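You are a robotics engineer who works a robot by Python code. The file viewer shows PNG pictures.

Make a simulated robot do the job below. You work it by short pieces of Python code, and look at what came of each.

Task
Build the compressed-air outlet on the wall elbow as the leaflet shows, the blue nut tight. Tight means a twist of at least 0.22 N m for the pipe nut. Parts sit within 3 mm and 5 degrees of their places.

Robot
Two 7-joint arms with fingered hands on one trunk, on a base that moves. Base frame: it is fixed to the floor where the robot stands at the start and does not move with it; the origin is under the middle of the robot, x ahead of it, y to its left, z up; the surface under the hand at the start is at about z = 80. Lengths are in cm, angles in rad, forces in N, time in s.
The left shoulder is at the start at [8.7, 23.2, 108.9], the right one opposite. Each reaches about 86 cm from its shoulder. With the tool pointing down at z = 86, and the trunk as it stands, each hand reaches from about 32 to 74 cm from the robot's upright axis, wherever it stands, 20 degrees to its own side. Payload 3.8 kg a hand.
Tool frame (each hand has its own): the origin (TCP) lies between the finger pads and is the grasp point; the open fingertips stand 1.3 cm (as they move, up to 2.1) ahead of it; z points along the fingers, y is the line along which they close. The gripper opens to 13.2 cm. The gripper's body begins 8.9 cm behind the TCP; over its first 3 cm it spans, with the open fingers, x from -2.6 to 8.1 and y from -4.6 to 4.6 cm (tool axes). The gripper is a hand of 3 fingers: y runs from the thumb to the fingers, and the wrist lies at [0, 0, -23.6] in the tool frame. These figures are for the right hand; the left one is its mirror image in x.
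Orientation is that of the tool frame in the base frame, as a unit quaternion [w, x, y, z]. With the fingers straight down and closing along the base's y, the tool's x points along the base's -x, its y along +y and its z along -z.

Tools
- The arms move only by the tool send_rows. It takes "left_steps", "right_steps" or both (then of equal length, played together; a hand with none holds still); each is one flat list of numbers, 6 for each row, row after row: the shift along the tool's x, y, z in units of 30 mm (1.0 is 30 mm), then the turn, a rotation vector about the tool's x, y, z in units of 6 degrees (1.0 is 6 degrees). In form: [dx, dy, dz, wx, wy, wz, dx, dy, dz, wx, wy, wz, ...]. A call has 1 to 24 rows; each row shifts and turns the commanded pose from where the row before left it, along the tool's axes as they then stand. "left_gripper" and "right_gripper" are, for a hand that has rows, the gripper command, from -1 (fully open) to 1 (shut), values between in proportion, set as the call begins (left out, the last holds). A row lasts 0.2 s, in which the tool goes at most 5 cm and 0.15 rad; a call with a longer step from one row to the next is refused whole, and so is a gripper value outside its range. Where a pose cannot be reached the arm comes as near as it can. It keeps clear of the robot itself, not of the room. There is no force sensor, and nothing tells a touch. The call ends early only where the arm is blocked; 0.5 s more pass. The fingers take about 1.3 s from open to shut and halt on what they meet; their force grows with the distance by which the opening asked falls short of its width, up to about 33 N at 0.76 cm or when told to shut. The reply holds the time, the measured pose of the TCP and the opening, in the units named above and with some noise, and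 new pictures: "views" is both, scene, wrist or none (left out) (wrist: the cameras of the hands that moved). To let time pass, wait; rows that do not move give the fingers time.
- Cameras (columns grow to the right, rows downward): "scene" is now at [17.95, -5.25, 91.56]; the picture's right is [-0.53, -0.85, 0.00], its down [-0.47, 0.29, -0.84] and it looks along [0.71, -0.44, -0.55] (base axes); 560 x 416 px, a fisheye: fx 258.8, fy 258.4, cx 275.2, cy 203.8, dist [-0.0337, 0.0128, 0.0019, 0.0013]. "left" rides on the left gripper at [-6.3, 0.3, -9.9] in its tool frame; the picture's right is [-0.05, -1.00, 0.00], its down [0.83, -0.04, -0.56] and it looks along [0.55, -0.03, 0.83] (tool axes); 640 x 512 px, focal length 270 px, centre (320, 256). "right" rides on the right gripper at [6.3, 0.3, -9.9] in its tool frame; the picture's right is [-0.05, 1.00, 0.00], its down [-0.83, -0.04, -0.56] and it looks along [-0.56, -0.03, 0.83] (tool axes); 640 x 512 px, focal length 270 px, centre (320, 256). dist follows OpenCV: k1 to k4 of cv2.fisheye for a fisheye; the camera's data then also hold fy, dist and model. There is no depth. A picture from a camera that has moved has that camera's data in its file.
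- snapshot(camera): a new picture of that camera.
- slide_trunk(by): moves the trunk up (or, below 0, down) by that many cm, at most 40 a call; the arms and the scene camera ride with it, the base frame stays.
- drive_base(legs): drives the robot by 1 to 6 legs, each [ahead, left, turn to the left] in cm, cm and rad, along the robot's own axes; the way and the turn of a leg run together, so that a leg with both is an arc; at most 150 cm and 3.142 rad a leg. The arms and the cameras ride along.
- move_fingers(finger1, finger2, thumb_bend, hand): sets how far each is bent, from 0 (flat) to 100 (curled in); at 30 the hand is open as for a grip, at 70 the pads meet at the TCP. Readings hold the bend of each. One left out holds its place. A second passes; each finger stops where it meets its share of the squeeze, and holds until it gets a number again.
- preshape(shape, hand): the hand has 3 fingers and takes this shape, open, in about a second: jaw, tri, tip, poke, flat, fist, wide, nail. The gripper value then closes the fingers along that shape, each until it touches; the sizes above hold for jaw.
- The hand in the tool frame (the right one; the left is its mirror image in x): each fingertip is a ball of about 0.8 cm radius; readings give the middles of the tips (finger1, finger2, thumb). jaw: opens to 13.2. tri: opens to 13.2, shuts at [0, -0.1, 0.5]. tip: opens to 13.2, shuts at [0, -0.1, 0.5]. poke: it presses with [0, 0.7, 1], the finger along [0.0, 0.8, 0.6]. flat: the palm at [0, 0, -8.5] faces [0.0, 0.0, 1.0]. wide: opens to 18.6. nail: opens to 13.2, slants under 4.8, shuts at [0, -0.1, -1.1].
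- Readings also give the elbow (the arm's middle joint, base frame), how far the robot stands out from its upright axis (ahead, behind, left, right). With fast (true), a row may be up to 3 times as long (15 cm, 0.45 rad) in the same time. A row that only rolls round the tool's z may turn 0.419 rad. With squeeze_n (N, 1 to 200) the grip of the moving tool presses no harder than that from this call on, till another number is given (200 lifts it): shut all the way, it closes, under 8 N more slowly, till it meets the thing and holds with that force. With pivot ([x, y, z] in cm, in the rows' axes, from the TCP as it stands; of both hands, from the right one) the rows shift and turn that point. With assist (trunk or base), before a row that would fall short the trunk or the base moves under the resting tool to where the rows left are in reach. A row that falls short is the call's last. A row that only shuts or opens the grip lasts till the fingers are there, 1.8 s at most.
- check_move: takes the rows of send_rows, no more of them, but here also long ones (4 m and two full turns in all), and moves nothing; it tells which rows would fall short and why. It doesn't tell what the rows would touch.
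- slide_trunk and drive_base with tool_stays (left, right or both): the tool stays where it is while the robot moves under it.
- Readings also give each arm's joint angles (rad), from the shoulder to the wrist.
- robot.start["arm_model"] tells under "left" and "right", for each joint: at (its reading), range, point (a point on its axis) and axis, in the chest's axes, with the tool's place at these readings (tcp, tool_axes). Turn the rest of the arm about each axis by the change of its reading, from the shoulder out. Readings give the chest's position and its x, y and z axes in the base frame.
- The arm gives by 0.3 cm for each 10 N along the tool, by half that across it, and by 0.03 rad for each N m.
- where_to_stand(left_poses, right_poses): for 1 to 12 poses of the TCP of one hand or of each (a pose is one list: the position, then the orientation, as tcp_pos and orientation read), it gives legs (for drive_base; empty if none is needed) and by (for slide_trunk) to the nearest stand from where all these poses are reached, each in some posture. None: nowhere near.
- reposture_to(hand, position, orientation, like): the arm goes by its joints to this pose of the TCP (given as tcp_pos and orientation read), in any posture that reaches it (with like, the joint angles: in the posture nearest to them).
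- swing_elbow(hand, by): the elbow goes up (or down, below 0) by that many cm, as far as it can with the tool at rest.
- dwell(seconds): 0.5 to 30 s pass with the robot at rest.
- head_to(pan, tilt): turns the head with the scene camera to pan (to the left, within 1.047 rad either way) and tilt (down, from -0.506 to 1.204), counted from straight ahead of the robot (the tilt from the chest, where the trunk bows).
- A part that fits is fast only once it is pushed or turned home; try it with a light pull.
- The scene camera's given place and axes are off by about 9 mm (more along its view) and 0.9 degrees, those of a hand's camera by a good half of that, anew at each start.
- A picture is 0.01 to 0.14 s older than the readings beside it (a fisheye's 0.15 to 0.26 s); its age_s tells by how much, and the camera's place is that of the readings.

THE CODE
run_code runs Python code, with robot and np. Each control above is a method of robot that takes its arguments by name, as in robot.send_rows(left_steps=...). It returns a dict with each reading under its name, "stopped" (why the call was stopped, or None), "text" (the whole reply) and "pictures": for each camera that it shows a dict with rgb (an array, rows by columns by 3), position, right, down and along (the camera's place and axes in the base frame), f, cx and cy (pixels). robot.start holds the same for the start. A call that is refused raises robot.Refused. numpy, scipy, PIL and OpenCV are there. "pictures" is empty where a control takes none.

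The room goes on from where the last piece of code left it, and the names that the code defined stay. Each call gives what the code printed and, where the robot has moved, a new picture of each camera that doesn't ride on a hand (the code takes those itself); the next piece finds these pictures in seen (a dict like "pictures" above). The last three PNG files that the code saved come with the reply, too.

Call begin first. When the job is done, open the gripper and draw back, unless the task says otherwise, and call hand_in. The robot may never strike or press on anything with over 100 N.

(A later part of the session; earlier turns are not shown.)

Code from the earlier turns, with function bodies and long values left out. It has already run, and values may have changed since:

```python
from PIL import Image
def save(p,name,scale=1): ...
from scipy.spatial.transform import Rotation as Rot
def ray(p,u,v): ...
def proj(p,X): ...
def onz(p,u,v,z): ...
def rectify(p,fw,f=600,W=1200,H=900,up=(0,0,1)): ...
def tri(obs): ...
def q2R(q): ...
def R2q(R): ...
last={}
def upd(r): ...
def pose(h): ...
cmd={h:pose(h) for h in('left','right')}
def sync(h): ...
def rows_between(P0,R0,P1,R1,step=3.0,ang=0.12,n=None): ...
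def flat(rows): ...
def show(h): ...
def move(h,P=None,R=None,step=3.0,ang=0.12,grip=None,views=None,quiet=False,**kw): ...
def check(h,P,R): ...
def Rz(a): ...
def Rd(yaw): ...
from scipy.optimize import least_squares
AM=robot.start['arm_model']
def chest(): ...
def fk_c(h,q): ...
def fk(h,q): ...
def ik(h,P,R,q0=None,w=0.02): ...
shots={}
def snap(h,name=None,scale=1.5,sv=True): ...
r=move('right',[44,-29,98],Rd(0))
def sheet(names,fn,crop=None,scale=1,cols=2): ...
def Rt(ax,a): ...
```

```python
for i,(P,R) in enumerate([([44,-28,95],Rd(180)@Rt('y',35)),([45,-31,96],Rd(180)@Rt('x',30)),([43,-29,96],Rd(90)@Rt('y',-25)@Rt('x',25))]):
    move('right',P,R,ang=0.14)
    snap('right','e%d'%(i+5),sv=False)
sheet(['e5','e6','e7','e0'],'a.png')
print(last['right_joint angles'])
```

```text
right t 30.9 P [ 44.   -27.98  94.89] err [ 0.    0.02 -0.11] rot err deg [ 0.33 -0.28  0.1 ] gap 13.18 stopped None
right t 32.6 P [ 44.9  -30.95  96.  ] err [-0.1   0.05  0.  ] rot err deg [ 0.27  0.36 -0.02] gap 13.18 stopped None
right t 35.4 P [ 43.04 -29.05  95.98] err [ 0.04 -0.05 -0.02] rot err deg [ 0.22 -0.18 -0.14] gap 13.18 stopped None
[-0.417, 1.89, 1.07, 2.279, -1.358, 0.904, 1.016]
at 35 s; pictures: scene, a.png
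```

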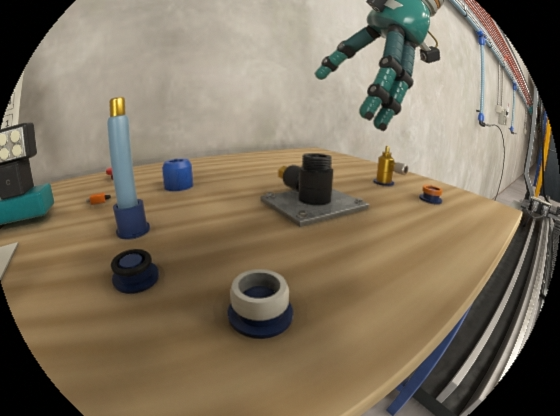

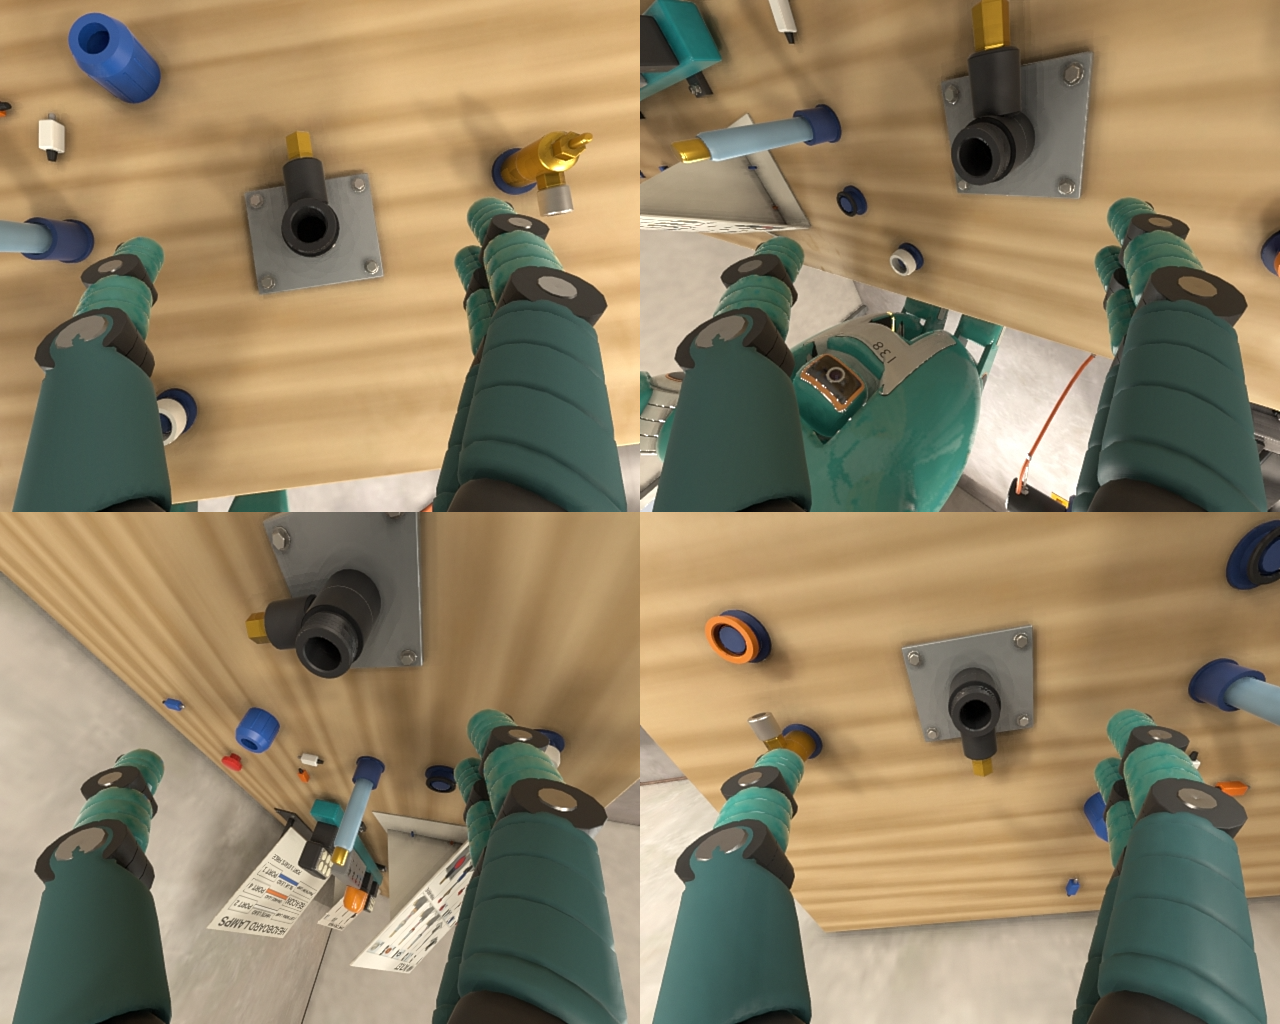

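```python
from PIL import ImageDraw
def zoomim(p,cx,cy,half=100,s=4,gamma=1.0,pts=None,curves=None,hy=None):
    hy=hy or half
    x0,y0=int(cx-half),int(cy-hy)
    a=p['rgb']
    if gamma!=1: a=(255*(a/255.)**gamma).astype(np.uint8)
    im=Image.fromarray(a).crop((x0,y0,x0+2*half,y0+2*hy)).resize((2*half*s,2*hy*s),Image.BICUBIC)
    d=ImageDraw.Draw(im)
    T=lambda u,v:((u-x0+.5)*s-.5,(v-y0+.5)*s-.5)
    if pts is not None:
        for u,v in pts:
            x,y=T(u,v);d.line([x-5,y,x+5,y],fill='red');d.line([x,y-5,x,y+5],fill='red')
    if curves:
        for i,c in enumerate(curves):
            for u,v in c:
                x,y=T(u,v);d.ellipse([x-.8,y-.8,x+.8,y+.8],fill=['red','lime','cyan','yellow','magenta'][i%5])
    return im,(x0,y0,s)
ZS={}
def zsheet(items,fn,half=100,s=3,cols=2,gamma=1.0,hy=None):
    hy=hy or half
    W=2*half*s;H=2*hy*s;rows=(len(items)+cols-1)//cols
    S=Image.new('RGB',(W*cols,H*rows));info=[]
    for i,it in enumerate(items):
        n,cx,cy=it[:3];kw=it[3] if len(it)>3 else {}
        im,(x0,y0,_)=zoomim(shots[n],cx,cy,half,s,gamma,hy=hy,**kw);S.paste(im,((i%cols)*W,(i//cols)*H));info.append((n,x0,y0))
    S.save(fn);ZS[fn]=(info,W,H,s,cols)
def zp(fn,x,y):
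    info,W,H,s,cols=ZS[fn];i=int(y//H)*cols+int(x//W);n,x0,y0=info[i]
    return n,x0+((x%W)+.5)/s-.5,y0+((y%H)+.5)/s-.5
zsheet([('e0',328,175),('e1',308,150),('e2',308,148),('e3',316,135)],'a.png',half=105,s=3)
zsheet([('e4',322,150),('e5',313,230),('e6',375,125),('e7',345,100)],'b.png',half=105,s=3)
```

```text
at 35 s; pictures: a.png, b.png
```

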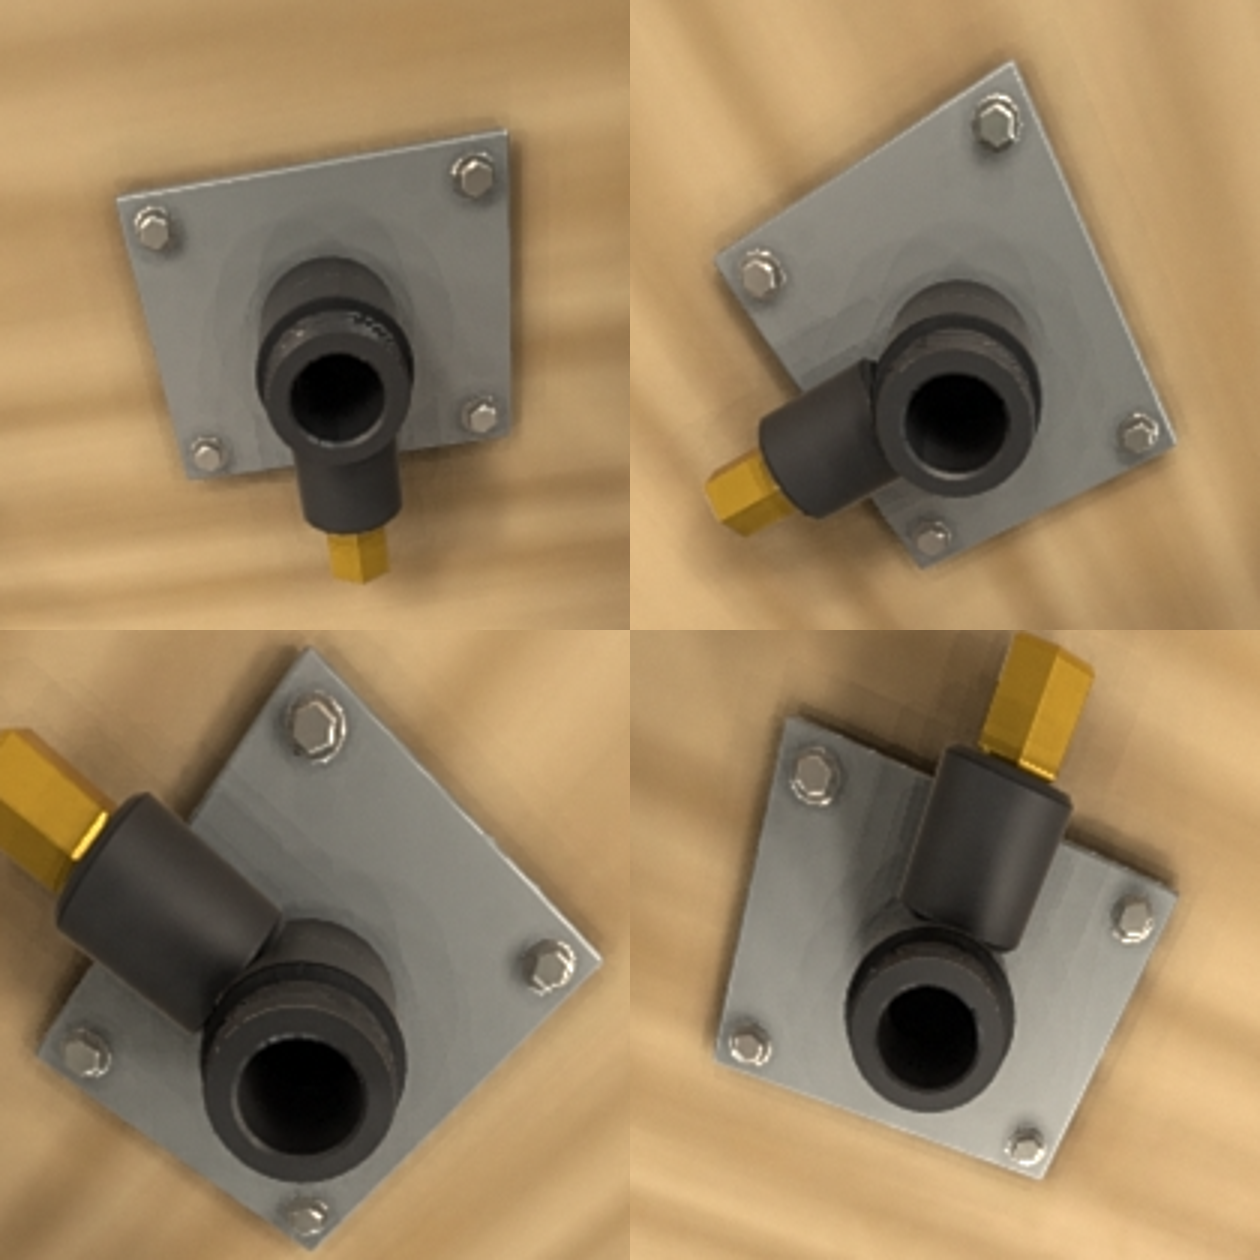

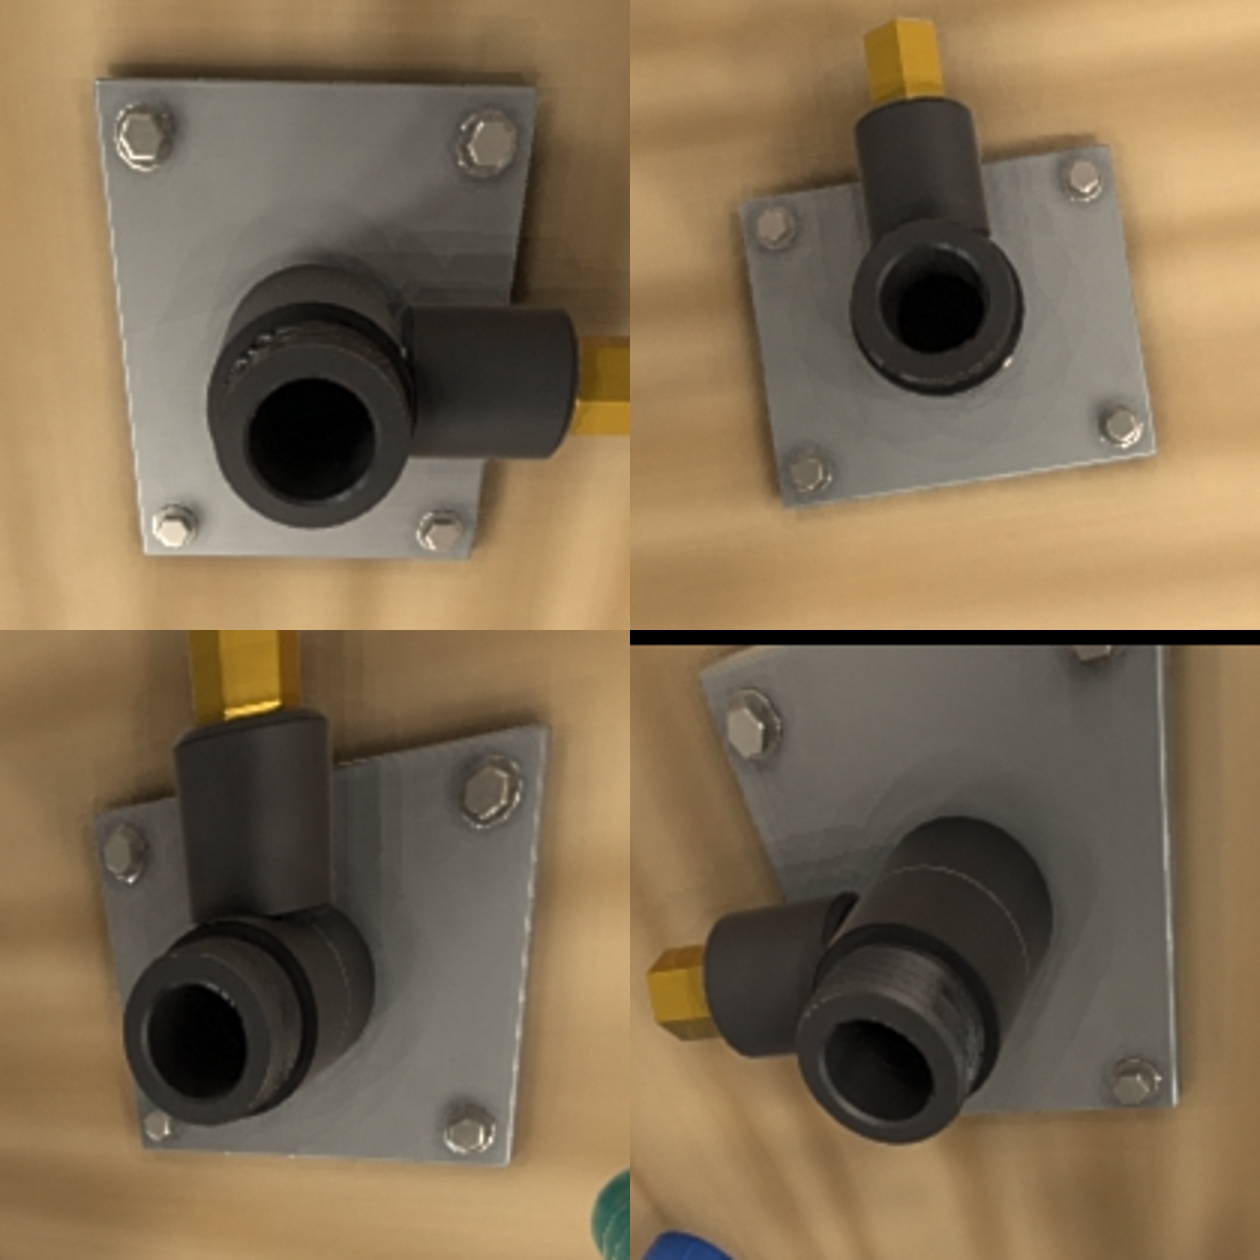

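```python
clk={'a.png':[dict(A=(153,230),B=(476,177),C=(483,416),D=(207,455),a=(118,199),b=(507,131),c=(511,434),d=(190,479),O=(337,397)),
dict(D=(759,276),C=(932,539),A=(996,126),B=(1139,435),d=(716,263),c=(922,568),a=(1013,62),b=(1175,443),O=(955,423)),
dict(D=(315,725),C=(86,1054),A=(549,966),B=(308,1218),d=(308,645),c=(37,1052),a=(600,961),b=(314,1250),O=(299,1096)),
dict(C=(813,775),D=(1134,918),A=(1025,1145),B=(749,1045),c=(787,718),d=(1177,893),a=(1043,1178),b=(716,1058),O=(927,1037))],
'b.png':[dict(C=(488,143),D=(440,530),A=(173,527),B=(143,136),c=(536,88),d=(470,558),a=(145,554),b=(97,80),O=(311,442)),
dict(C=(772,226),D=(1083,177),A=(1122,426),B=(808,471),c=(741,204),d=(1108,145),a=(1155,453),b=(785,505),O=(934,298)),
dict(C=(121,852),D=(488,791),A=(467,1133),B=(158,1126),c=(96,814),d=(547,727),a=(510,1163),b=(141,1147),O=(193,1040)),
dict(D=(747,725),B=(1132,1082),d=(699,676),b=(1175,1105),O=(877,1074))]}
OBS=[]
for fn,L in clk.items():
    for d in L:
        for k,(x,y) in d.items():
            n,u,v=zp(fn,x,y);OBS.append((n,k,u,v))
# nominal mount
def nominal(p):
    P,R=p['tcp'];return R.T@(p['position']-P),R.T@np.stack([p['right'],p['down'],p['along']],1)
ms=[nominal(shots['e%d'%i]) for i in range(8)]
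print(np.array([m[0] for m in ms]).round(2))
t0=np.mean([m[0] for m in ms],0);M0=Rot.from_matrix([m[1] for m in ms]).mean().as_matrix()
print(t0,M0.round(4))
def camfrom(p,t,M,dP=np.zeros(3),dR=np.zeros(3),f=None):
    # uses the camera's given (finer rounded) axes to recover the tool's orientation
    P,R=p['tcp'];R=Rot.from_rotvec(dR).as_matrix()@R
    q=dict(p);C=R@M;q['position']=P+dP+R@t;q['right'],q['down'],q['along']=C.T
    if f: q['f']=f
    return q
def ba(OBS,t0,M0,fixed=None,sp=0.05,sr=0.002,freef=False):
    names=sorted({o[0] for o in OBS});keys=sorted({o[1] for o in OBS}-set(fixed or {}))
    X0=[tri([(shots[n],u,v) for n,k,u,v in OBS if k==kk])[0] for kk in keys]
    def un(x): return x[:3]+t0,M0@Rot.from_rotvec(x[3:6]).as_matrix(),x[9:9+3*len(keys)].reshape(-1,3),x[9+3*len(keys):].reshape(-1,6)
    def f(x):
        t,M,X,D=un(x);cs={n:camfrom(shots[n],t,M,D[i,:3],D[i,3:],f=shots[n]['f']+x[6]) for i,n in enumerate(names)}
        PT=dict(zip(keys,X));PT.update(fixed or {})
        res=[(proj(cs[n],PT[k])+x[7:9]-[u,v])/0.5 for n,k,u,v in OBS]
        return np.r_[np.ravel(res),x[:3]/0.5,x[3:6]/0.01,x[6]/(3 if freef else .01),x[7:9]/0.5,(D[:,:3]/sp).ravel(),(D[:,3:]/sr).ravel()]
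    s=least_squares(f,np.r_[np.zeros(9),np.ravel(X0),np.zeros(6*len(names))])
    t,M,X,D=un(s.x);cov=np.linalg.inv(s.jac.T@s.jac)
    print('mount d',s.x[:3].round(3),np.degrees(s.x[3:6]).round(2),'f,c',s.x[6:9].round(2),'sd',np.sqrt(np.diag(cov))[:7].round(3),'rms px',0.5*np.sqrt(np.mean(s.fun[:2*len(OBS)]**2)))
    for k,x in zip(keys,X): print(k,x.round(2))
    print(np.c_[D[:,:3],np.degrees(D[:,3:])].round(2))
    return t,M,dict(zip(keys,X)),s.x[7:9]
tR,MR,PT,cR=ba(OBS,t0,M0)
_=ba(OBS,t0,M0,freef=True)
```

```text
[[  6.39   0.19 -10.03]
 [  6.24   0.31  -9.96]
 [  6.41   0.37  -9.9 ]
 [  6.31   0.45  -9.97]
 [  6.17   0.26  -9.83]
 [  6.38   0.28  -9.85]
 [  6.16   0.33 -10.04]
 [  6.17   0.36  -9.95]]
[ 6.27885797  0.31900502 -9.94182281] [[-5.200e-02 -8.308e-01 -5.542e-01]
 [ 9.986e-01 -4.330e-02 -2.880e-02]
 [-1.000e-04 -5.549e-01  8.319e-01]]
mount d [-0.103  0.411  0.595] [-0.21  0.3  -0.13] f,c [ 0.   -0.17 -0.17] sd [0.092 0.056 0.161 0.003 0.003 0.004 0.01 ] rms px 0.3943609138307413
A [ 43.08 -32.72  81.08]
B [ 42.02 -23.07  81.13]
C [ 49.72 -22.21  81.08]
D [ 50.78 -31.9   81.08]
O [ 46.4  -27.49  86.9 ]
a [ 42.2  -33.84  80.73]
b [ 40.94 -22.17  80.74]
c [ 50.62 -21.07  80.6 ]
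d [ 51.89 -32.76  80.72]
[[-0.02  0.01 -0.02 -0.01  0.08  0.  ]
 [-0.03  0.01  0.03 -0.01  0.07 -0.07]
 [ 0.06  0.02  0.04  0.04 -0.1  -0.03]
 [-0.02 -0.05  0.06 -0.05  0.06 -0.09]
 [-0.04 -0.03 -0.04 -0.07  0.02  0.05]
 [-0.    0.01 -0.01 -0.03  0.    0.01]
 [ 0.05 -0.   -0.05 -0.01 -0.14  0.12]
 [ 0.01  0.04 -0.02  0.11  0.04  0.01]]
mount d [-0.083  0.412  0.564] [-0.21  0.3  -0.14] f,c [ 0.9  -0.18 -0.09] sd [0.098 0.057 0.17  0.003 0.003 0.004 1.471] rms px 0.3933405902732759
A [ 43.08 -32.71  81.1 ]
B [ 42.03 -23.09  81.15]
C [ 49.71 -22.22  81.1 ]
D [ 50.78 -31.89  81.1 ]
O [ 46.4  -27.49  86.91]
a [ 42.21 -33.83  80.75]
b [ 40.95 -22.19  80.76]
c [ 50.61 -21.08  80.62]
d [ 51.88 -32.76  80.73]
[[-0.02  0.01 -0.01 -0.01  0.08  0.01]
 [-0.03  0.01  0.03 -0.01  0.07 -0.07]
 [ 0.05  0.02  0.04  0.04 -0.1  -0.03]
 [-0.02 -0.05  0.06 -0.05  0.06 -0.09]
 [-0.04 -0.03 -0.04 -0.07  0.02  0.05]
 [-0.    0.01 -0.   -0.03  0.    0.01]
 [ 0.05 -0.   -0.05 -0.01 -0.14  0.11]
 [ 0.01  0.04 -0.02  0.11  0.04  0.01]]
at 35 s; pictures: none, as the robot has not moved
```

```python
MOUNT={'right':(tR,MR,cR)}
NOM={'right':(t0,M0)}
def cal(p):
    h=p['hand']
    if h not in MOUNT: return p
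    t,M,c=MOUNT[h];tn,Mn=NOM[h]
    if 'raw' in p: p=p['raw']
    P,R=p['tcp']
    R2=np.stack([p['right'],p['down'],p['along']],1)@Mn.T
    Rm=Rot.from_matrix([R,R2]).mean().as_matrix()
    P2=p['position']-R2@tn
    q=dict(p);q['raw']=p;q['tcp']=((P+P2)/2,Rm)
    q=camfrom(q,t,M);q['cx']=p['cx']+c[0];q['cy']=p['cy']+c[1]
    return q
NOM['right']=(np.array([6.3,0.33,-9.94]),M0)
def snap(h,name=None,scale=1.5,sv=True):
    r=robot.snapshot(camera=h);p=dict(r['pictures'][h]);p['hand']=h
    if h!='scene':
        p['tcp']=pose(h);p['tips']=last[h+'_fingertips'];p=cal(p)
    if name:
        shots[name]=p
        if sv: save(p,name+'.png',scale)
    return p
for i in range(8): shots['e%d'%i]=cal(shots['e%d'%i])
print(r.keys(), robot.snapshot(camera='right').keys())
print(check('left',[42,28,120],Rd(0))[:80])
move('left',[42,28,120],Rd(0))
move('right',[44,-22,104],Rd(90),ang=0.14)
print(check('right',[46,-7,102],Rd(90)))
```

```text
dict_keys(['stopped', 'text', 't', 'left_tcp_pos', 'left_orientation', 'left_finger_gap', 'left_shape', 'left_bend', 'left_fingertips', 'left_joint angles', 'left_elbow', 'right_tcp_pos', 'right_orientation', 'right_finger_gap', 'right_shape', 'right_bend', 'right_fingertips', 'right_joint angles', 'right_elbow', "right joints allow a turn about the tool's z of", 'trunk travel left (down, up)', 'robot x, y, heading', 'stands out', 'chest position', 'chest axes', 'head pan, tilt', 'pictures']) dict_keys(['stopped', 'text', 'taken', 'pictures'])
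left hand would fall short: row 5 (row 5: joint 1, 6 at its end (1 is at the sho
left t 37.7 P [ 42.67  25.37 119.7 ] err [ 0.67 -2.63 -0.3 ] rot err deg [ 0.   -0.11  0.  ] gap 13.17 stopped None
right t 39.2 P [ 44.17 -21.95 104.04] err [0.17 0.05 0.04] rot err deg [ 0.08 -0.08 -0.16] gap 13.18 stopped None
right hand would fall short: row 1, 2, 3, 4 (row 1: joint 2 at its end (1 is at the shoulder); short by 3.4 cm and 0.0 rad; another posture of the arm reaches the last pose; with assist the robot looks for a place from which the rows are in reach)
right fingertips at the last pose, as now bent (base frame): [[38.6, -8.2, 101.6], [38.6, -5.8, 101.6], [53.5, -7.0, 101.7]]
at 39 s; pictures: scene
```

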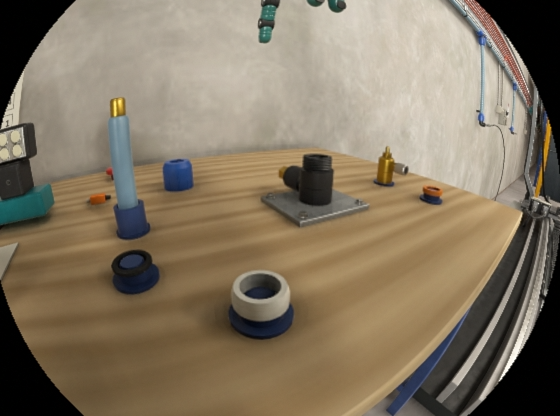

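```python
sync('left')
print(last['right_joint angles'],last['right_elbow'],last['chest position'])
# fast numpy FK with jacobian-free LSQ
def fkfast(h,q):
    m=AM[h];R=np.eye(3);t=np.zeros(3);el=None
    for i in range(7):
        a=np.array(m['axis'][i]);a=a/np.linalg.norm(a);p=np.array(m['point'][i])
        if i==3: el=R@p+t
        th=q[i]-m['at'][i];K=np.array([[0,-a[2],a[1]],[a[2],0,-a[0]],[-a[1],a[0],0]])
        Ri=np.eye(3)+np.sin(th)*K+(1-np.cos(th))*K@K
        t=t+R@(p-Ri@p);R=R@Ri
    return R@np.array(m['tcp'])+t,R@np.array(m['tool_axes']).T,el
fk_c=fkfast
rng=np.random.default_rng(0)
def family(h,P,R,dz=0,n=14,off=(0,0)):
    rg=np.array(AM[h]['range']);out=[]
    for i in range(n):
        q,e=ik(h,np.array(P,float)-[off[0],off[1],dz],R,rng.uniform(rg[:,0]+.1,rg[:,1]-.1),w=0.005)
        if e<0.1:
            mg=np.minimum(q-rg[:,0],rg[:,1]-q)[:6].min();out.append((mg,q,fk(h,q)[2]+[off[0],off[1],dz]))
    out.sort(key=lambda o:-o[0]);return out
for dz in(0,10):
    for P in([47,-3.5,101],[46.4,-27.5,101]):
        print(dz,P)
        for mg,q,el in family('right',P,Rd(90),dz,n=12)[:5]: print('  ',round(mg,2),q.round(2),el.round(0))
```

```text
[-0.461, 2.562, 1.353, 1.689, -0.967, 1.593, 0.976] [25.31, -45.05, 125.21] [3.12, -4.95, 107.32]
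0 [47, -3.5, 101]
   0.42 [ 2.55  0.73 -1.64  1.52 -1.01  1.49  1.25] [ 35. -31. 126.]
   0.03 [ 2.94  0.57 -2.26  1.51 -0.5   1.17  0.91] [ 28. -25. 134.]
   0.03 [ 2.09  0.59 -0.92  1.51 -1.49  1.98  1.41] [ 40. -30. 113.]
0 [46.4, -27.5, 101]
   0.08 [-0.4   2.49  1.13  1.68 -0.97  1.5   0.8 ] [ 24. -47. 125.]
   0.07 [-0.38  2.5   1.1   1.68  2.18 -1.49 -2.34] [ 24. -47. 125.]
   0.04 [ 2.54 -0.36  1.75  1.86  1.28  1.83 -1.01] [ 29.  -5. 116.]
   0.03 [ 2.47 -0.37  1.65  1.86 -1.82 -1.9   2.11] [ 30.  -5. 114.]
   0.03 [ 2.47 -0.37  1.65  1.86 -1.82 -1.9   2.11] [ 30.  -5. 114.]
10 [47, -3.5, 101]
   0.46 [ 2.51  0.68 -1.85  1.63 -1.05  1.21  1.28] [ 36. -30. 134.]
   0.41 [ 2.12  0.69 -1.31  1.63 -1.41  1.6   1.41] [ 39. -32. 123.]
   0.03 [ 1.81  0.52 -0.85  1.62 -1.74  1.98  1.41] [ 40. -30. 113.]
10 [46.4, -27.5, 101]
   0.54 [ 2.24  1.39 -1.64  1.97 -1.29  1.41  1.02] [ 28. -51. 129.]
   0.52 [ 2.45  1.36 -1.92  1.97  1.92 -1.3  -2.17] [ 28. -50. 132.]
   0.39 [ 2.58  1.33 -2.09  1.97 -1.17  1.22  0.94] [ 28. -49. 134.]
   0.29 [ 1.73  1.31 -0.97  1.97  1.7  -1.72 -2.06] [ 30. -52. 120.]
   0.23 [ 1.66  1.27 -0.86  1.96 -1.48  1.78  1.08] [ 30. -52. 118.]
at 39 s; pictures: none, as the robot has not moved
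```

```python
r=upd(robot.slide_trunk(by=8));sync('left');sync('right');print(last['chest position'],last['chest axes'],last['right_tcp_pos'],last['left_tcp_pos'])
def repost(h,P,R,like=None):
    a=dict(hand=h,position=[float(x) for x in P],orientation=[float(x) for x in R2q(R)])
    if like is not None: a['like']=[float(x) for x in like]
    r=upd(robot.reposture_to(**a));cmd[h]=(np.array(P,float),R);show(h);print(last[h+'_joint angles'],last[h+'_elbow']);return r
q,e=ik('right',np.array([46,-22,110.]),Rd(90),[2.3,1.2,-1.6,1.8,-1.2,1.5,1.1]);print(q.round(2),e)
r=repost('right',[46,-22,110],Rd(90),q)
print(r['text'])
```

```text
[-0.29, -4.85, 115.7] [[0.9669, -0.0002, -0.2551], [0.0002, 1.0, 0.0], [0.2551, 0.0, 0.9669]] [41.02, -22.06, 120.17] [42.79, 25.77, 127.53]
[ 2.23  1.15 -1.61  1.7  -1.1   1.56  0.98] 7.79504780719619e-06
right t 46.9 P [ 45.92 -22.07 110.04] err [-0.08 -0.07  0.04] rot err deg [ 0.    0.16 -0.16] gap 13.18 stopped None
[2.166, 1.14, -1.553, 1.691, -1.121, 1.583, 0.984] [27.49, -45.04, 131.91]
t: 46.9
left_tcp_pos: [42.72, 25.9, 127.67]
left_orientation: [0.001, 0.0, 1.0, 0.0]
left_finger_gap: 13.17
left_shape: jaw
left_bend: [30.0, 30.0, 30.0]
left_fingertips: [[-1.2, 7.42, 0.48], [1.24, 7.48, 0.47], [0.06, -7.52, 0.44]]
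left_joint angles: [2.489, 1.342, -1.613, 1.379, -1.023, 2.012, -0.944]
left_elbow: [19.75, 39.2, 137.13]
right_tcp_pos: [45.92, -22.07, 110.04]
right_orientation: [-0.001, -0.706, 0.708, 0.001]
right_finger_gap: 13.18
right_shape: jaw
right_bend: [30.0, 30.0, 30.0]
right_fingertips: [[1.23, 7.37, 0.47], [-1.2, 7.45, 0.54], [0.01, -7.47, 0.31]]
right_joint angles: [2.166, 1.14, -1.553, 1.691, -1.121, 1.583, 0.984]
right_elbow: [27.49, -45.04, 131.91]
trunk travel left (down, up): [-45.4, 2.7]
robot x, y, heading: [-1.38, -5.06, 0.0]
stands out: [55.7, 28.0, 51.3, 47.8]
chest position: [-0.67, -4.96, 116.0]
chest axes: [[0.9702, -0.0002, -0.2422], [0.0002, 1.0, -0.0001], [0.2422, 0.0001, 0.9702]]
head pan, tilt: [-0.4, 0.353]
at 47 s; pictures: scene
```

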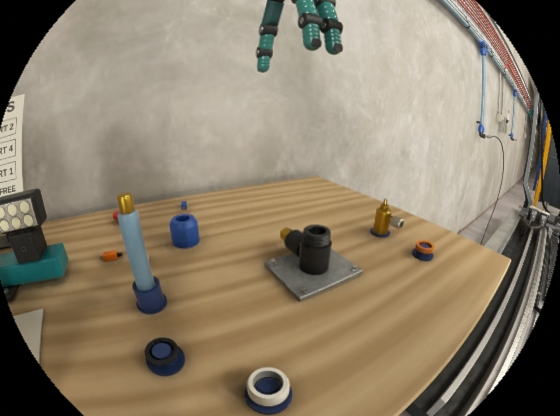

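```python
def move(h,P=None,R=None,step=3.0,ang=0.14,grip=None,views=None,quiet=False,chk=True,**kw):
    P0,R0=cmd[h]
    P=P0.copy() if P is None else np.array(P,float); R=R0.copy() if R is None else R
    rows=rows_between(P0,R0,P,R,step,ang)
    for i in range(0,len(rows),24):
        a={h+'_steps':flat(rows[i:i+24])}
        if chk:
            t=robot.check_move(**a)['text']
            if not t.startswith('every row'): raise RuntimeError('check: '+t)
        if grip is not None and i==0: a[h+'_gripper']=grip
        if views and i+24>=len(rows): a['views']=views
        r=upd(robot.send_rows(**a,**kw))
        if r['stopped']:
            print('STOPPED',r['text']); sync(h); raise RuntimeError('stopped')
    cmd[h]=(P,R)
    if not quiet: show(h)
    return r
move('right',[47,-7,102],Rd(90));snap('right','p0',sv=False)
move('right',[46,-4,102],Rd(10));snap('right','p1',sv=False)
move('right',[48,-4,102],Rd(170));snap('right','p2',sv=False)
sheet(['p0','p1','p2'],'a.png')
```

```text
right t 48.6 P [ 47.09  -6.86 101.93] err [ 0.09  0.14 -0.07] rot err deg [-0.08  0.24 -0.16] gap 13.18 stopped None
right t 51.0 P [ 46.04  -4.05 101.97] err [ 0.04 -0.05 -0.03] rot err deg [ 0.1   0.12 -0.36] gap 13.18 stopped None
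right t 55.3 P [ 48.04  -3.98 102.09] err [0.04 0.02 0.09] rot err deg [-0.12 -0.1   0.24] gap 13.18 stopped None
at 55 s; pictures: scene, a.png
```

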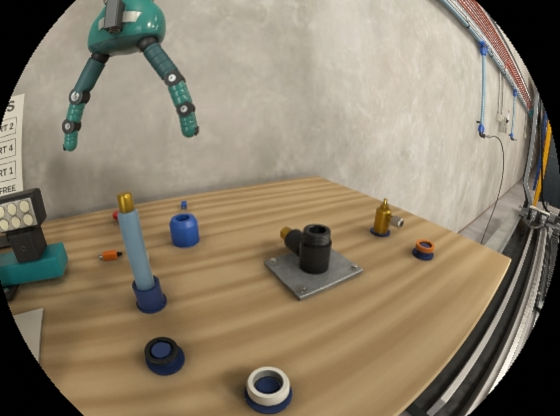

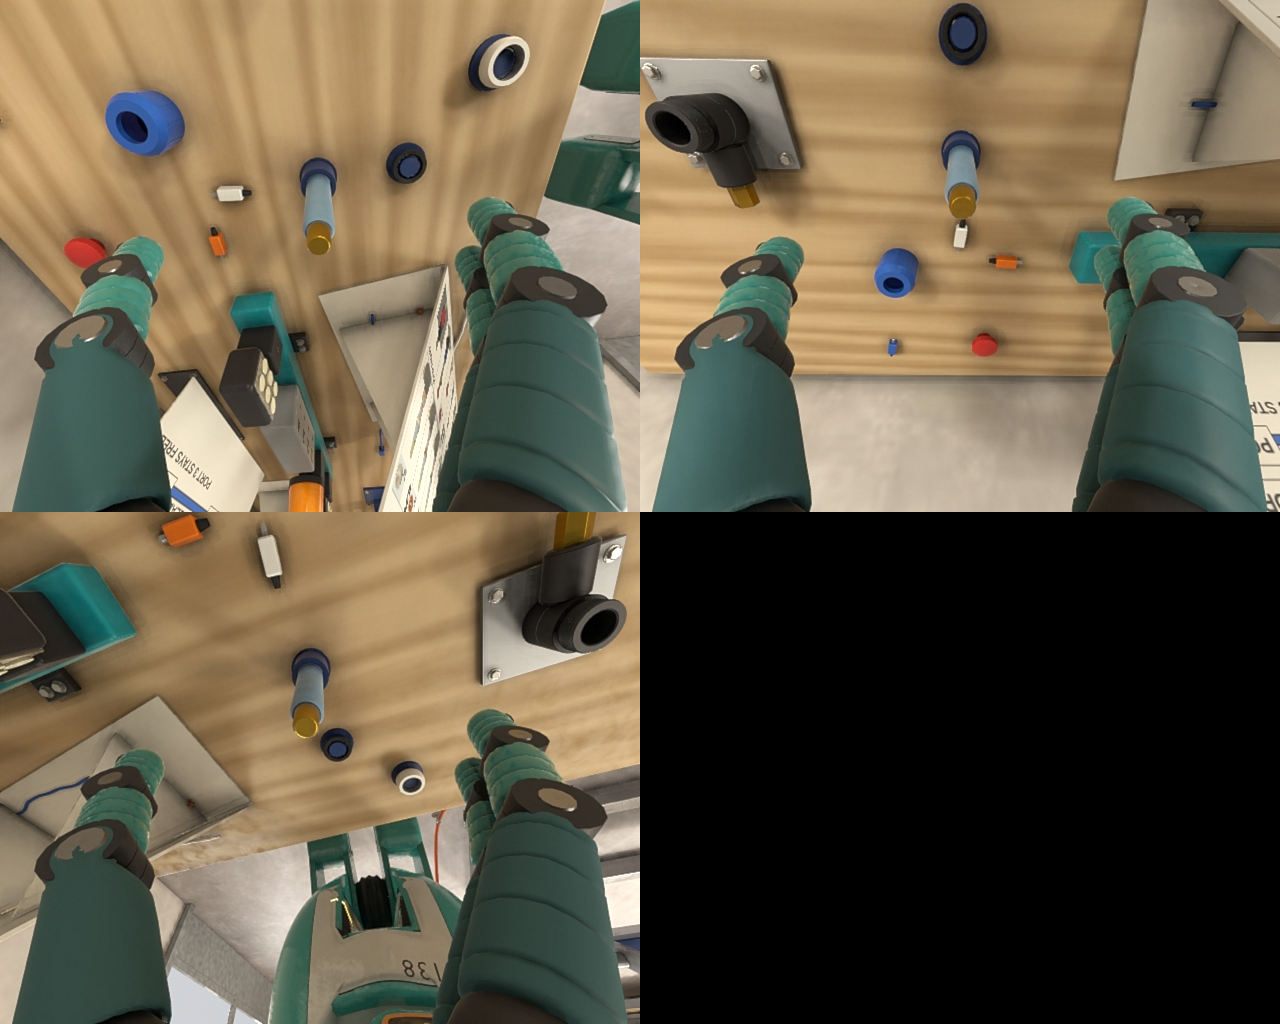

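```python
zsheet([('p0',319,205),('p1',321,175),('p2',309,182)],'a.png',half=35,hy=60,s=7,cols=3)
ss=snap('scene','s3',sv=False)
zsheet([('s3',140,250),('s3',315,250),('s3',185,230)],'b.png',half=40,hy=70,s=6,cols=3)
```

```text
at 55 s; pictures: a.png, b.png
```

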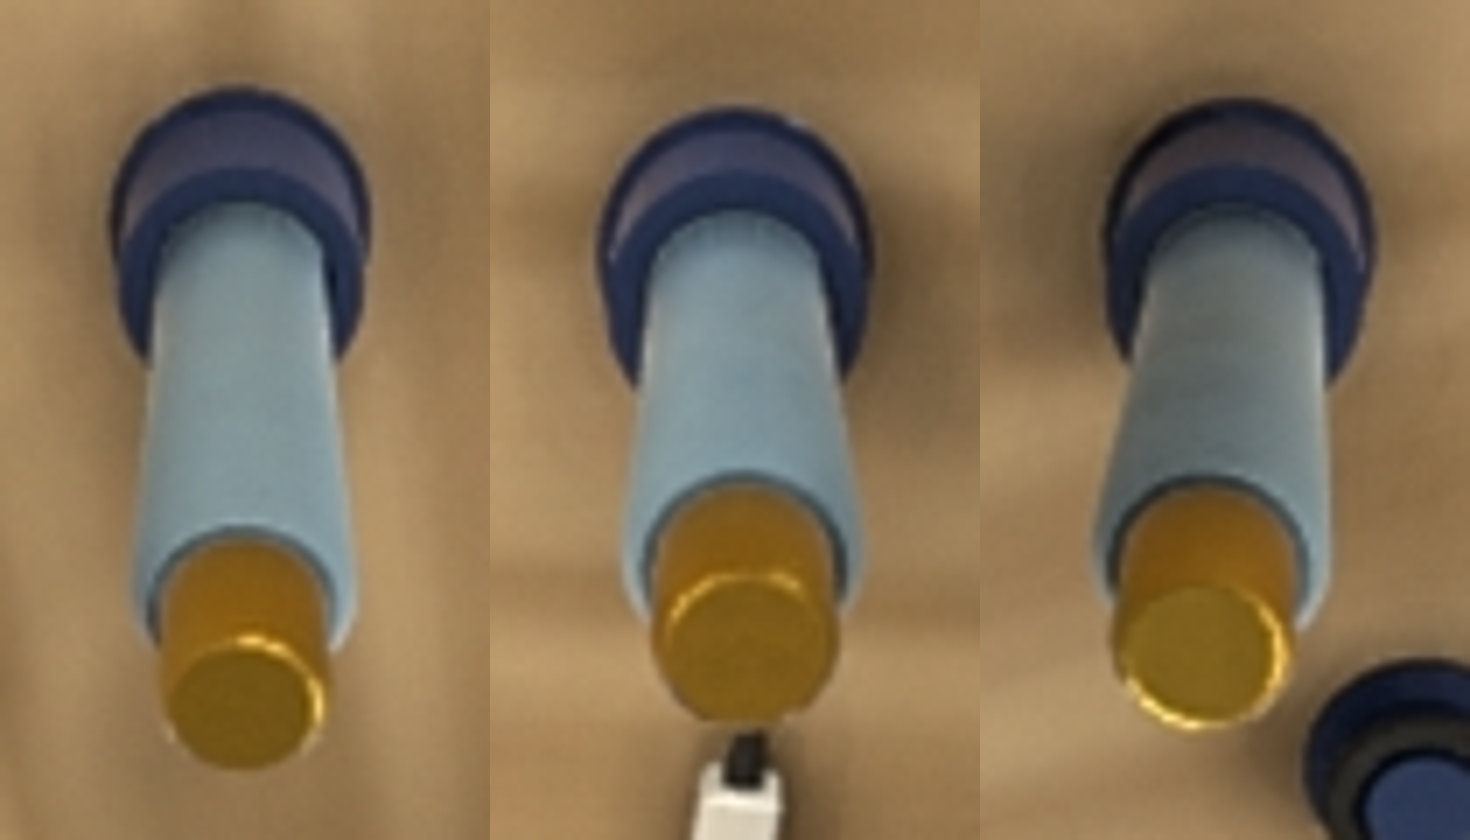

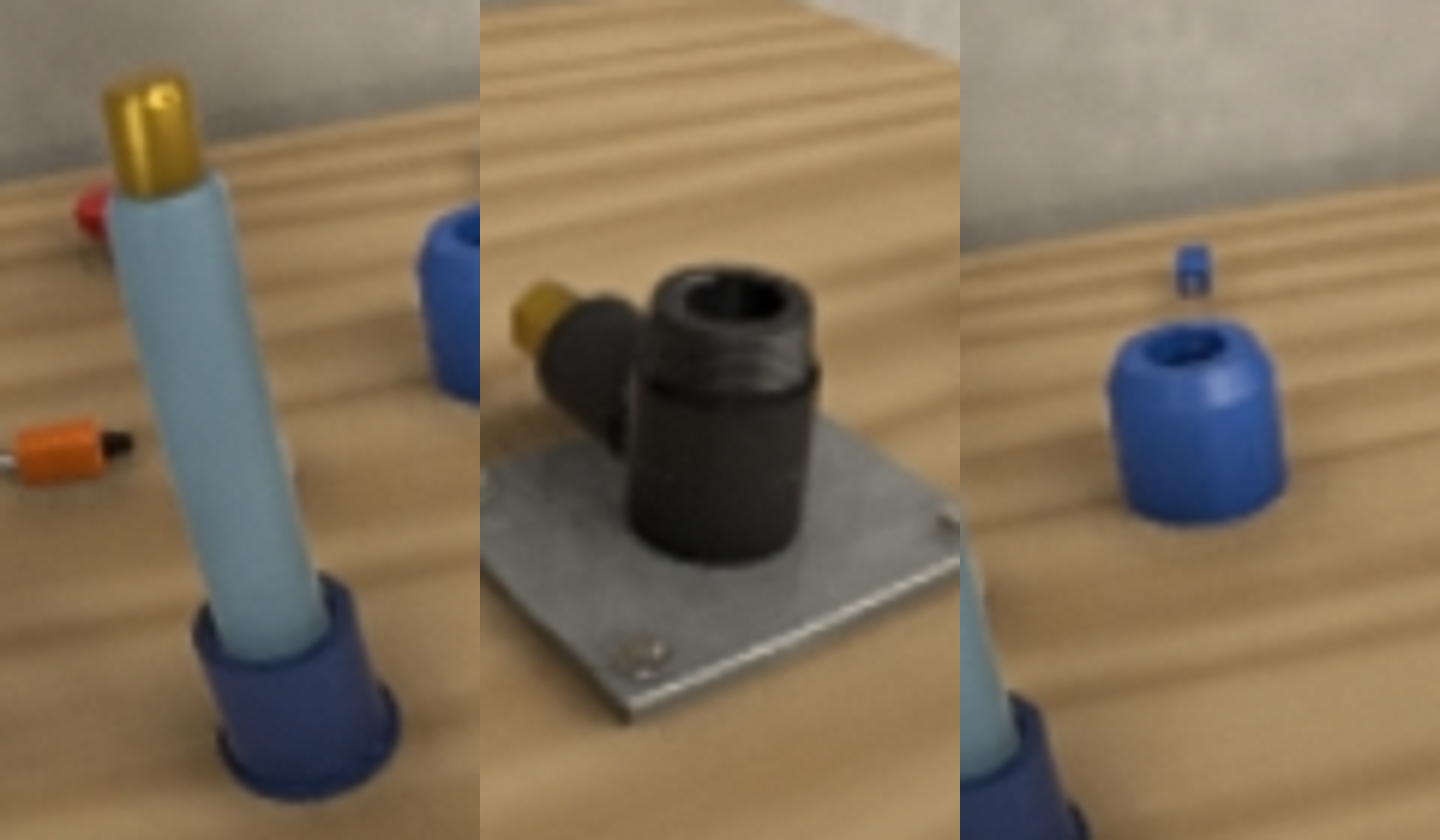

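```python
def Z(fn,*pts): 
    out=[]
    for x,y in pts:
        n,u,v=zp(fn,x,y);out.append((shots[n],u,v))
    return out
def circfit(obs,X0,r0,z=None,r=None):
    def f(x):
        zz=x[2] if z is None else z; rr=x[3] if r is None else r
        res=[np.linalg.norm(onz(p,u,v,zz)[:2]-x[:2])-rr for p,u,v in obs]
        return np.r_[res,1e-4*(x-np.r_[X0,r0])]
    s=least_squares(f,np.r_[X0,r0]);x=s.x.copy()
    if z is not None:x[2]=z
    if r is not None:x[3]=r
    print('circle',x.round(3),'rms',np.sqrt(np.mean(s.fun[:len(obs)]**2)).round(3));return x
def circ(X,r,n=48,R=np.eye(3)):
    a=np.linspace(0,2*np.pi,n,endpoint=False);return np.array(X[:3])+r*np.c_[np.cos(a),np.sin(a),0*a]@R.T
print('top',tri(Z('a.png',(243,709),(744,650),(1203,654))))
ht=circfit(Z('a.png',(240,165),(118,290),(364,285),(135,345),(350,340),(737,172),(605,305),(868,300),(625,370),(850,365),(1238,166),(1107,295),(1366,295),(1120,360),(1345,360)),[47,-4,83],1.5)
hb=circfit(Z('a.png',(240,87),(109,220),(372,215),(148,127),(333,125),(737,106),(597,250),(875,245),(640,147),(835,147),(1240,98),(1103,235),(1377,240),(1143,140),(1338,140)),[47,-4,80],1.8)
sh=circfit(Z('a.png',(135,600),(357,595),(146,640),(345,637),(622,565),(865,560),(640,612),(850,605),(1094,560),(1331,565),(1105,598),(1315,618)),[47,-4,94],1.0)
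```

```text
top (array([46.81550818, -3.29687584, 95.43571164]), [array([ 0.7, -0.4]), array([0.2, 0.7]), array([-0. , -0.2])])
circle [46.826 -3.277 83.454  1.857] rms 0.042
circle [46.812 -3.27  80.251  2.178] rms 0.03
circle [46.817 -3.302 93.159  1.21 ] rms 0.022
at 55 s; pictures: none, as the robot has not moved
```

```python
def gval(gap): return float(np.clip(1-2*gap/13.2,-1,1))
def grip(h,gap=None,val=None,sq=None,n=1):
    a={h+'_steps':[0.]*6*n,h+'_gripper':gval(gap) if val is None else val}
    if sq is not None:a['squeeze_n']=sq
    r=upd(robot.send_rows(**a));print('grip gap',last[h+'_finger_gap'],'bend',last[h+'_bend'],'tips',last[h+'_fingertips'],r['stopped']);return r
PIPE=np.array([46.82,-3.29]);EL=np.array([46.40,-27.48])
R=Rd(60)
off=-0.2*R[:,1]
move('right',np.r_[PIPE,101]+off,R)
grip('right',5.5)
move('right',np.r_[PIPE,90.0]+off,R,step=2)
snap('right','a',2);snap('scene','b',2.5)
```

```text
right t 58.5 P [ 46.94  -3.43 101.16] err [-0.05 -0.04  0.16] rot err deg [-0.2  -0.11 -0.16] gap 13.18 stopped None
grip gap 5.03 bend [56.0, 56.0, 54.0] tips [[1.22, 3.17, 0.52], [-1.2, 3.14, 0.45], [0.04, -3.45, 0.37]] None
right t 62.1 P [47.09 -3.42 90.13] err [ 0.1  -0.03  0.13] rot err deg [-0.1  -0.06  0.  ] gap 5.41 stopped None
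at 62 s; pictures: scene, a.png, b.png
```

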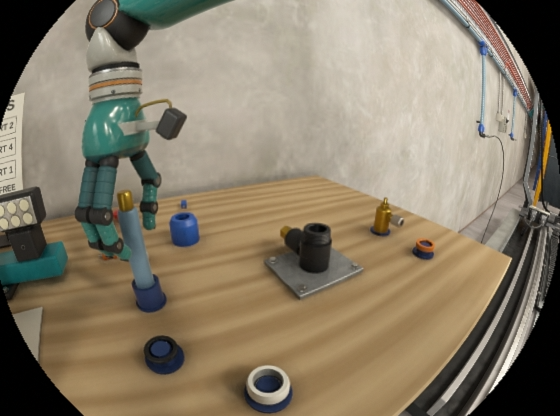

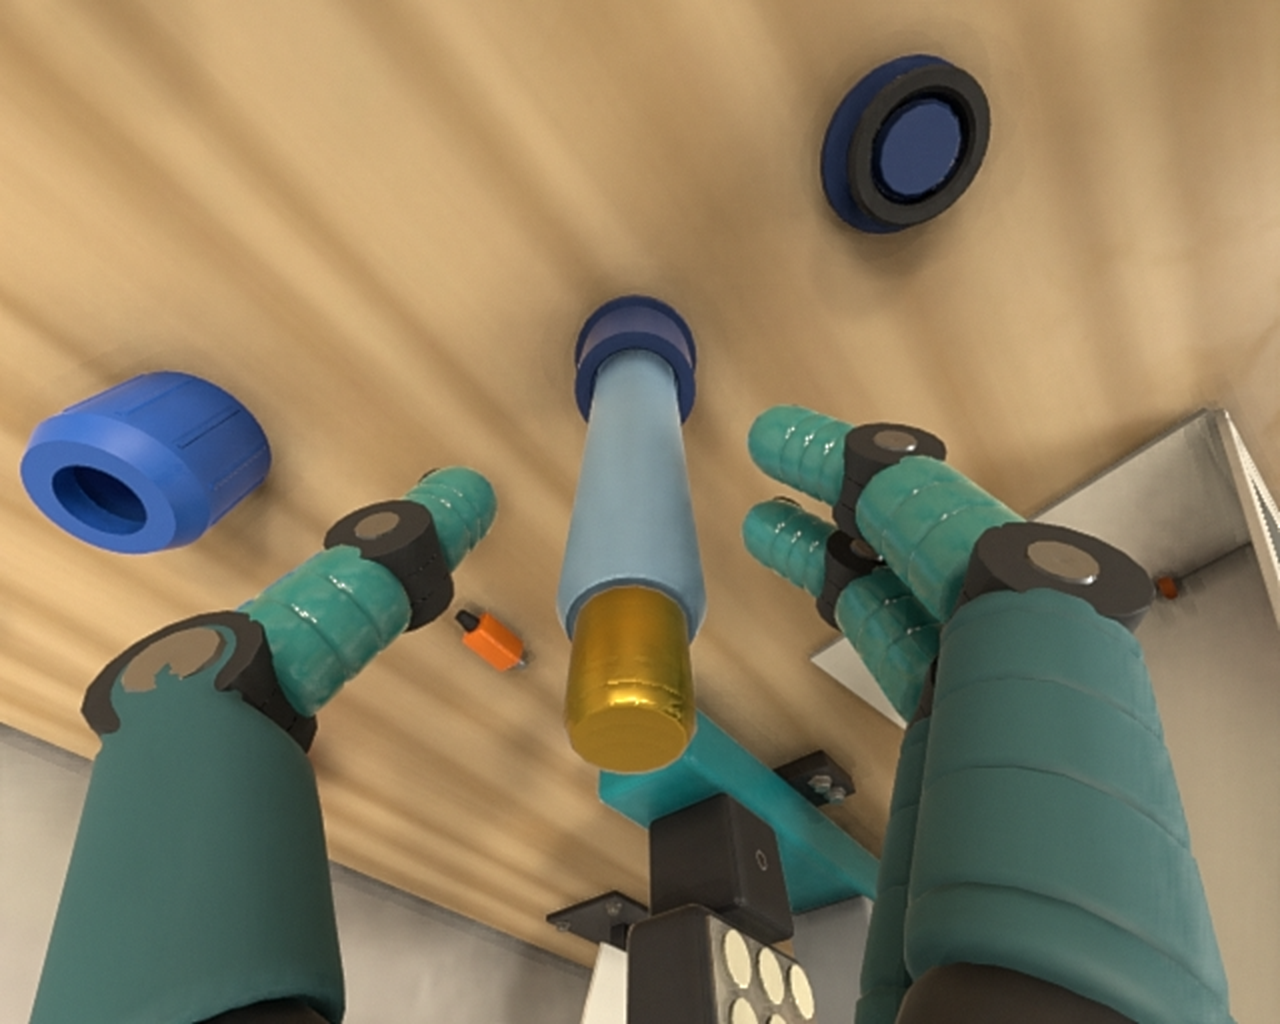

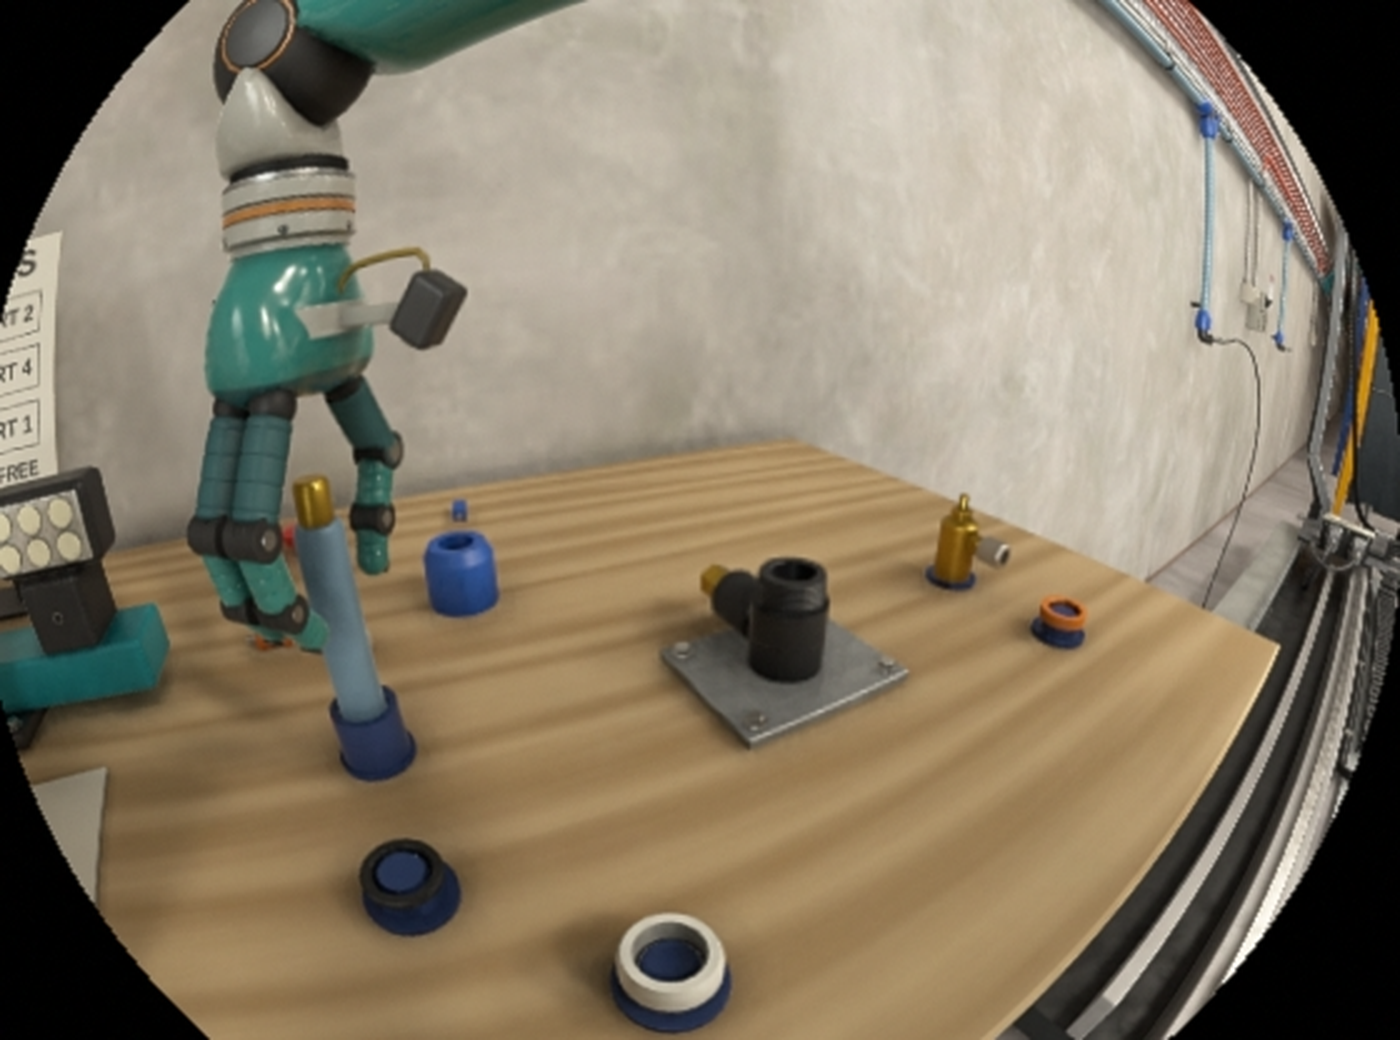

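```python
p=shots['a'];P,Rr=p['tcp']
print(last['right_fingertips'])
print('tips px*2',(proj(p,P+np.array(last['right_fingertips'])@Rr.T)*2).round(0),'pipe top',proj(p,np.r_[PIPE,95.44])*2)
grip('right',3.2,sq=7)
grip('right',val=1,sq=7)
grip('right',val=1,sq=22,n=3)
show('right')
snap('right','a',2)
```

```text
[[1.17, 3.52, 0.52], [-1.24, 3.55, 0.43], [0.05, -3.58, 0.45]]
tips px*2 [[788. 439.]
 [779. 537.]
 [452. 502.]] pipe top [625.03538676 742.98124148]
grip gap 3.18 bend [61.0, 61.0, 61.0] tips [[1.17, 2.42, 0.55], [-1.21, 2.33, 0.49], [0.09, -2.3, 0.38]] None
grip gap 1.73 bend [65.0, 65.0, 65.0] tips [[1.18, 1.73, 0.55], [-1.27, 1.76, 0.52], [-0.05, -1.68, 0.41]] None
grip gap 1.61 bend [65.0, 65.0, 66.0] tips [[1.26, 1.6, 0.5], [-1.19, 1.55, 0.53], [-0.04, -1.48, 0.42]] None
right t 65.5 P [47.07 -3.4  90.12] err [ 0.08 -0.01  0.12] rot err deg [-0.2  -0.11  0.  ] gap 1.61 stopped None
at 66 s; pictures: scene, a.png
```

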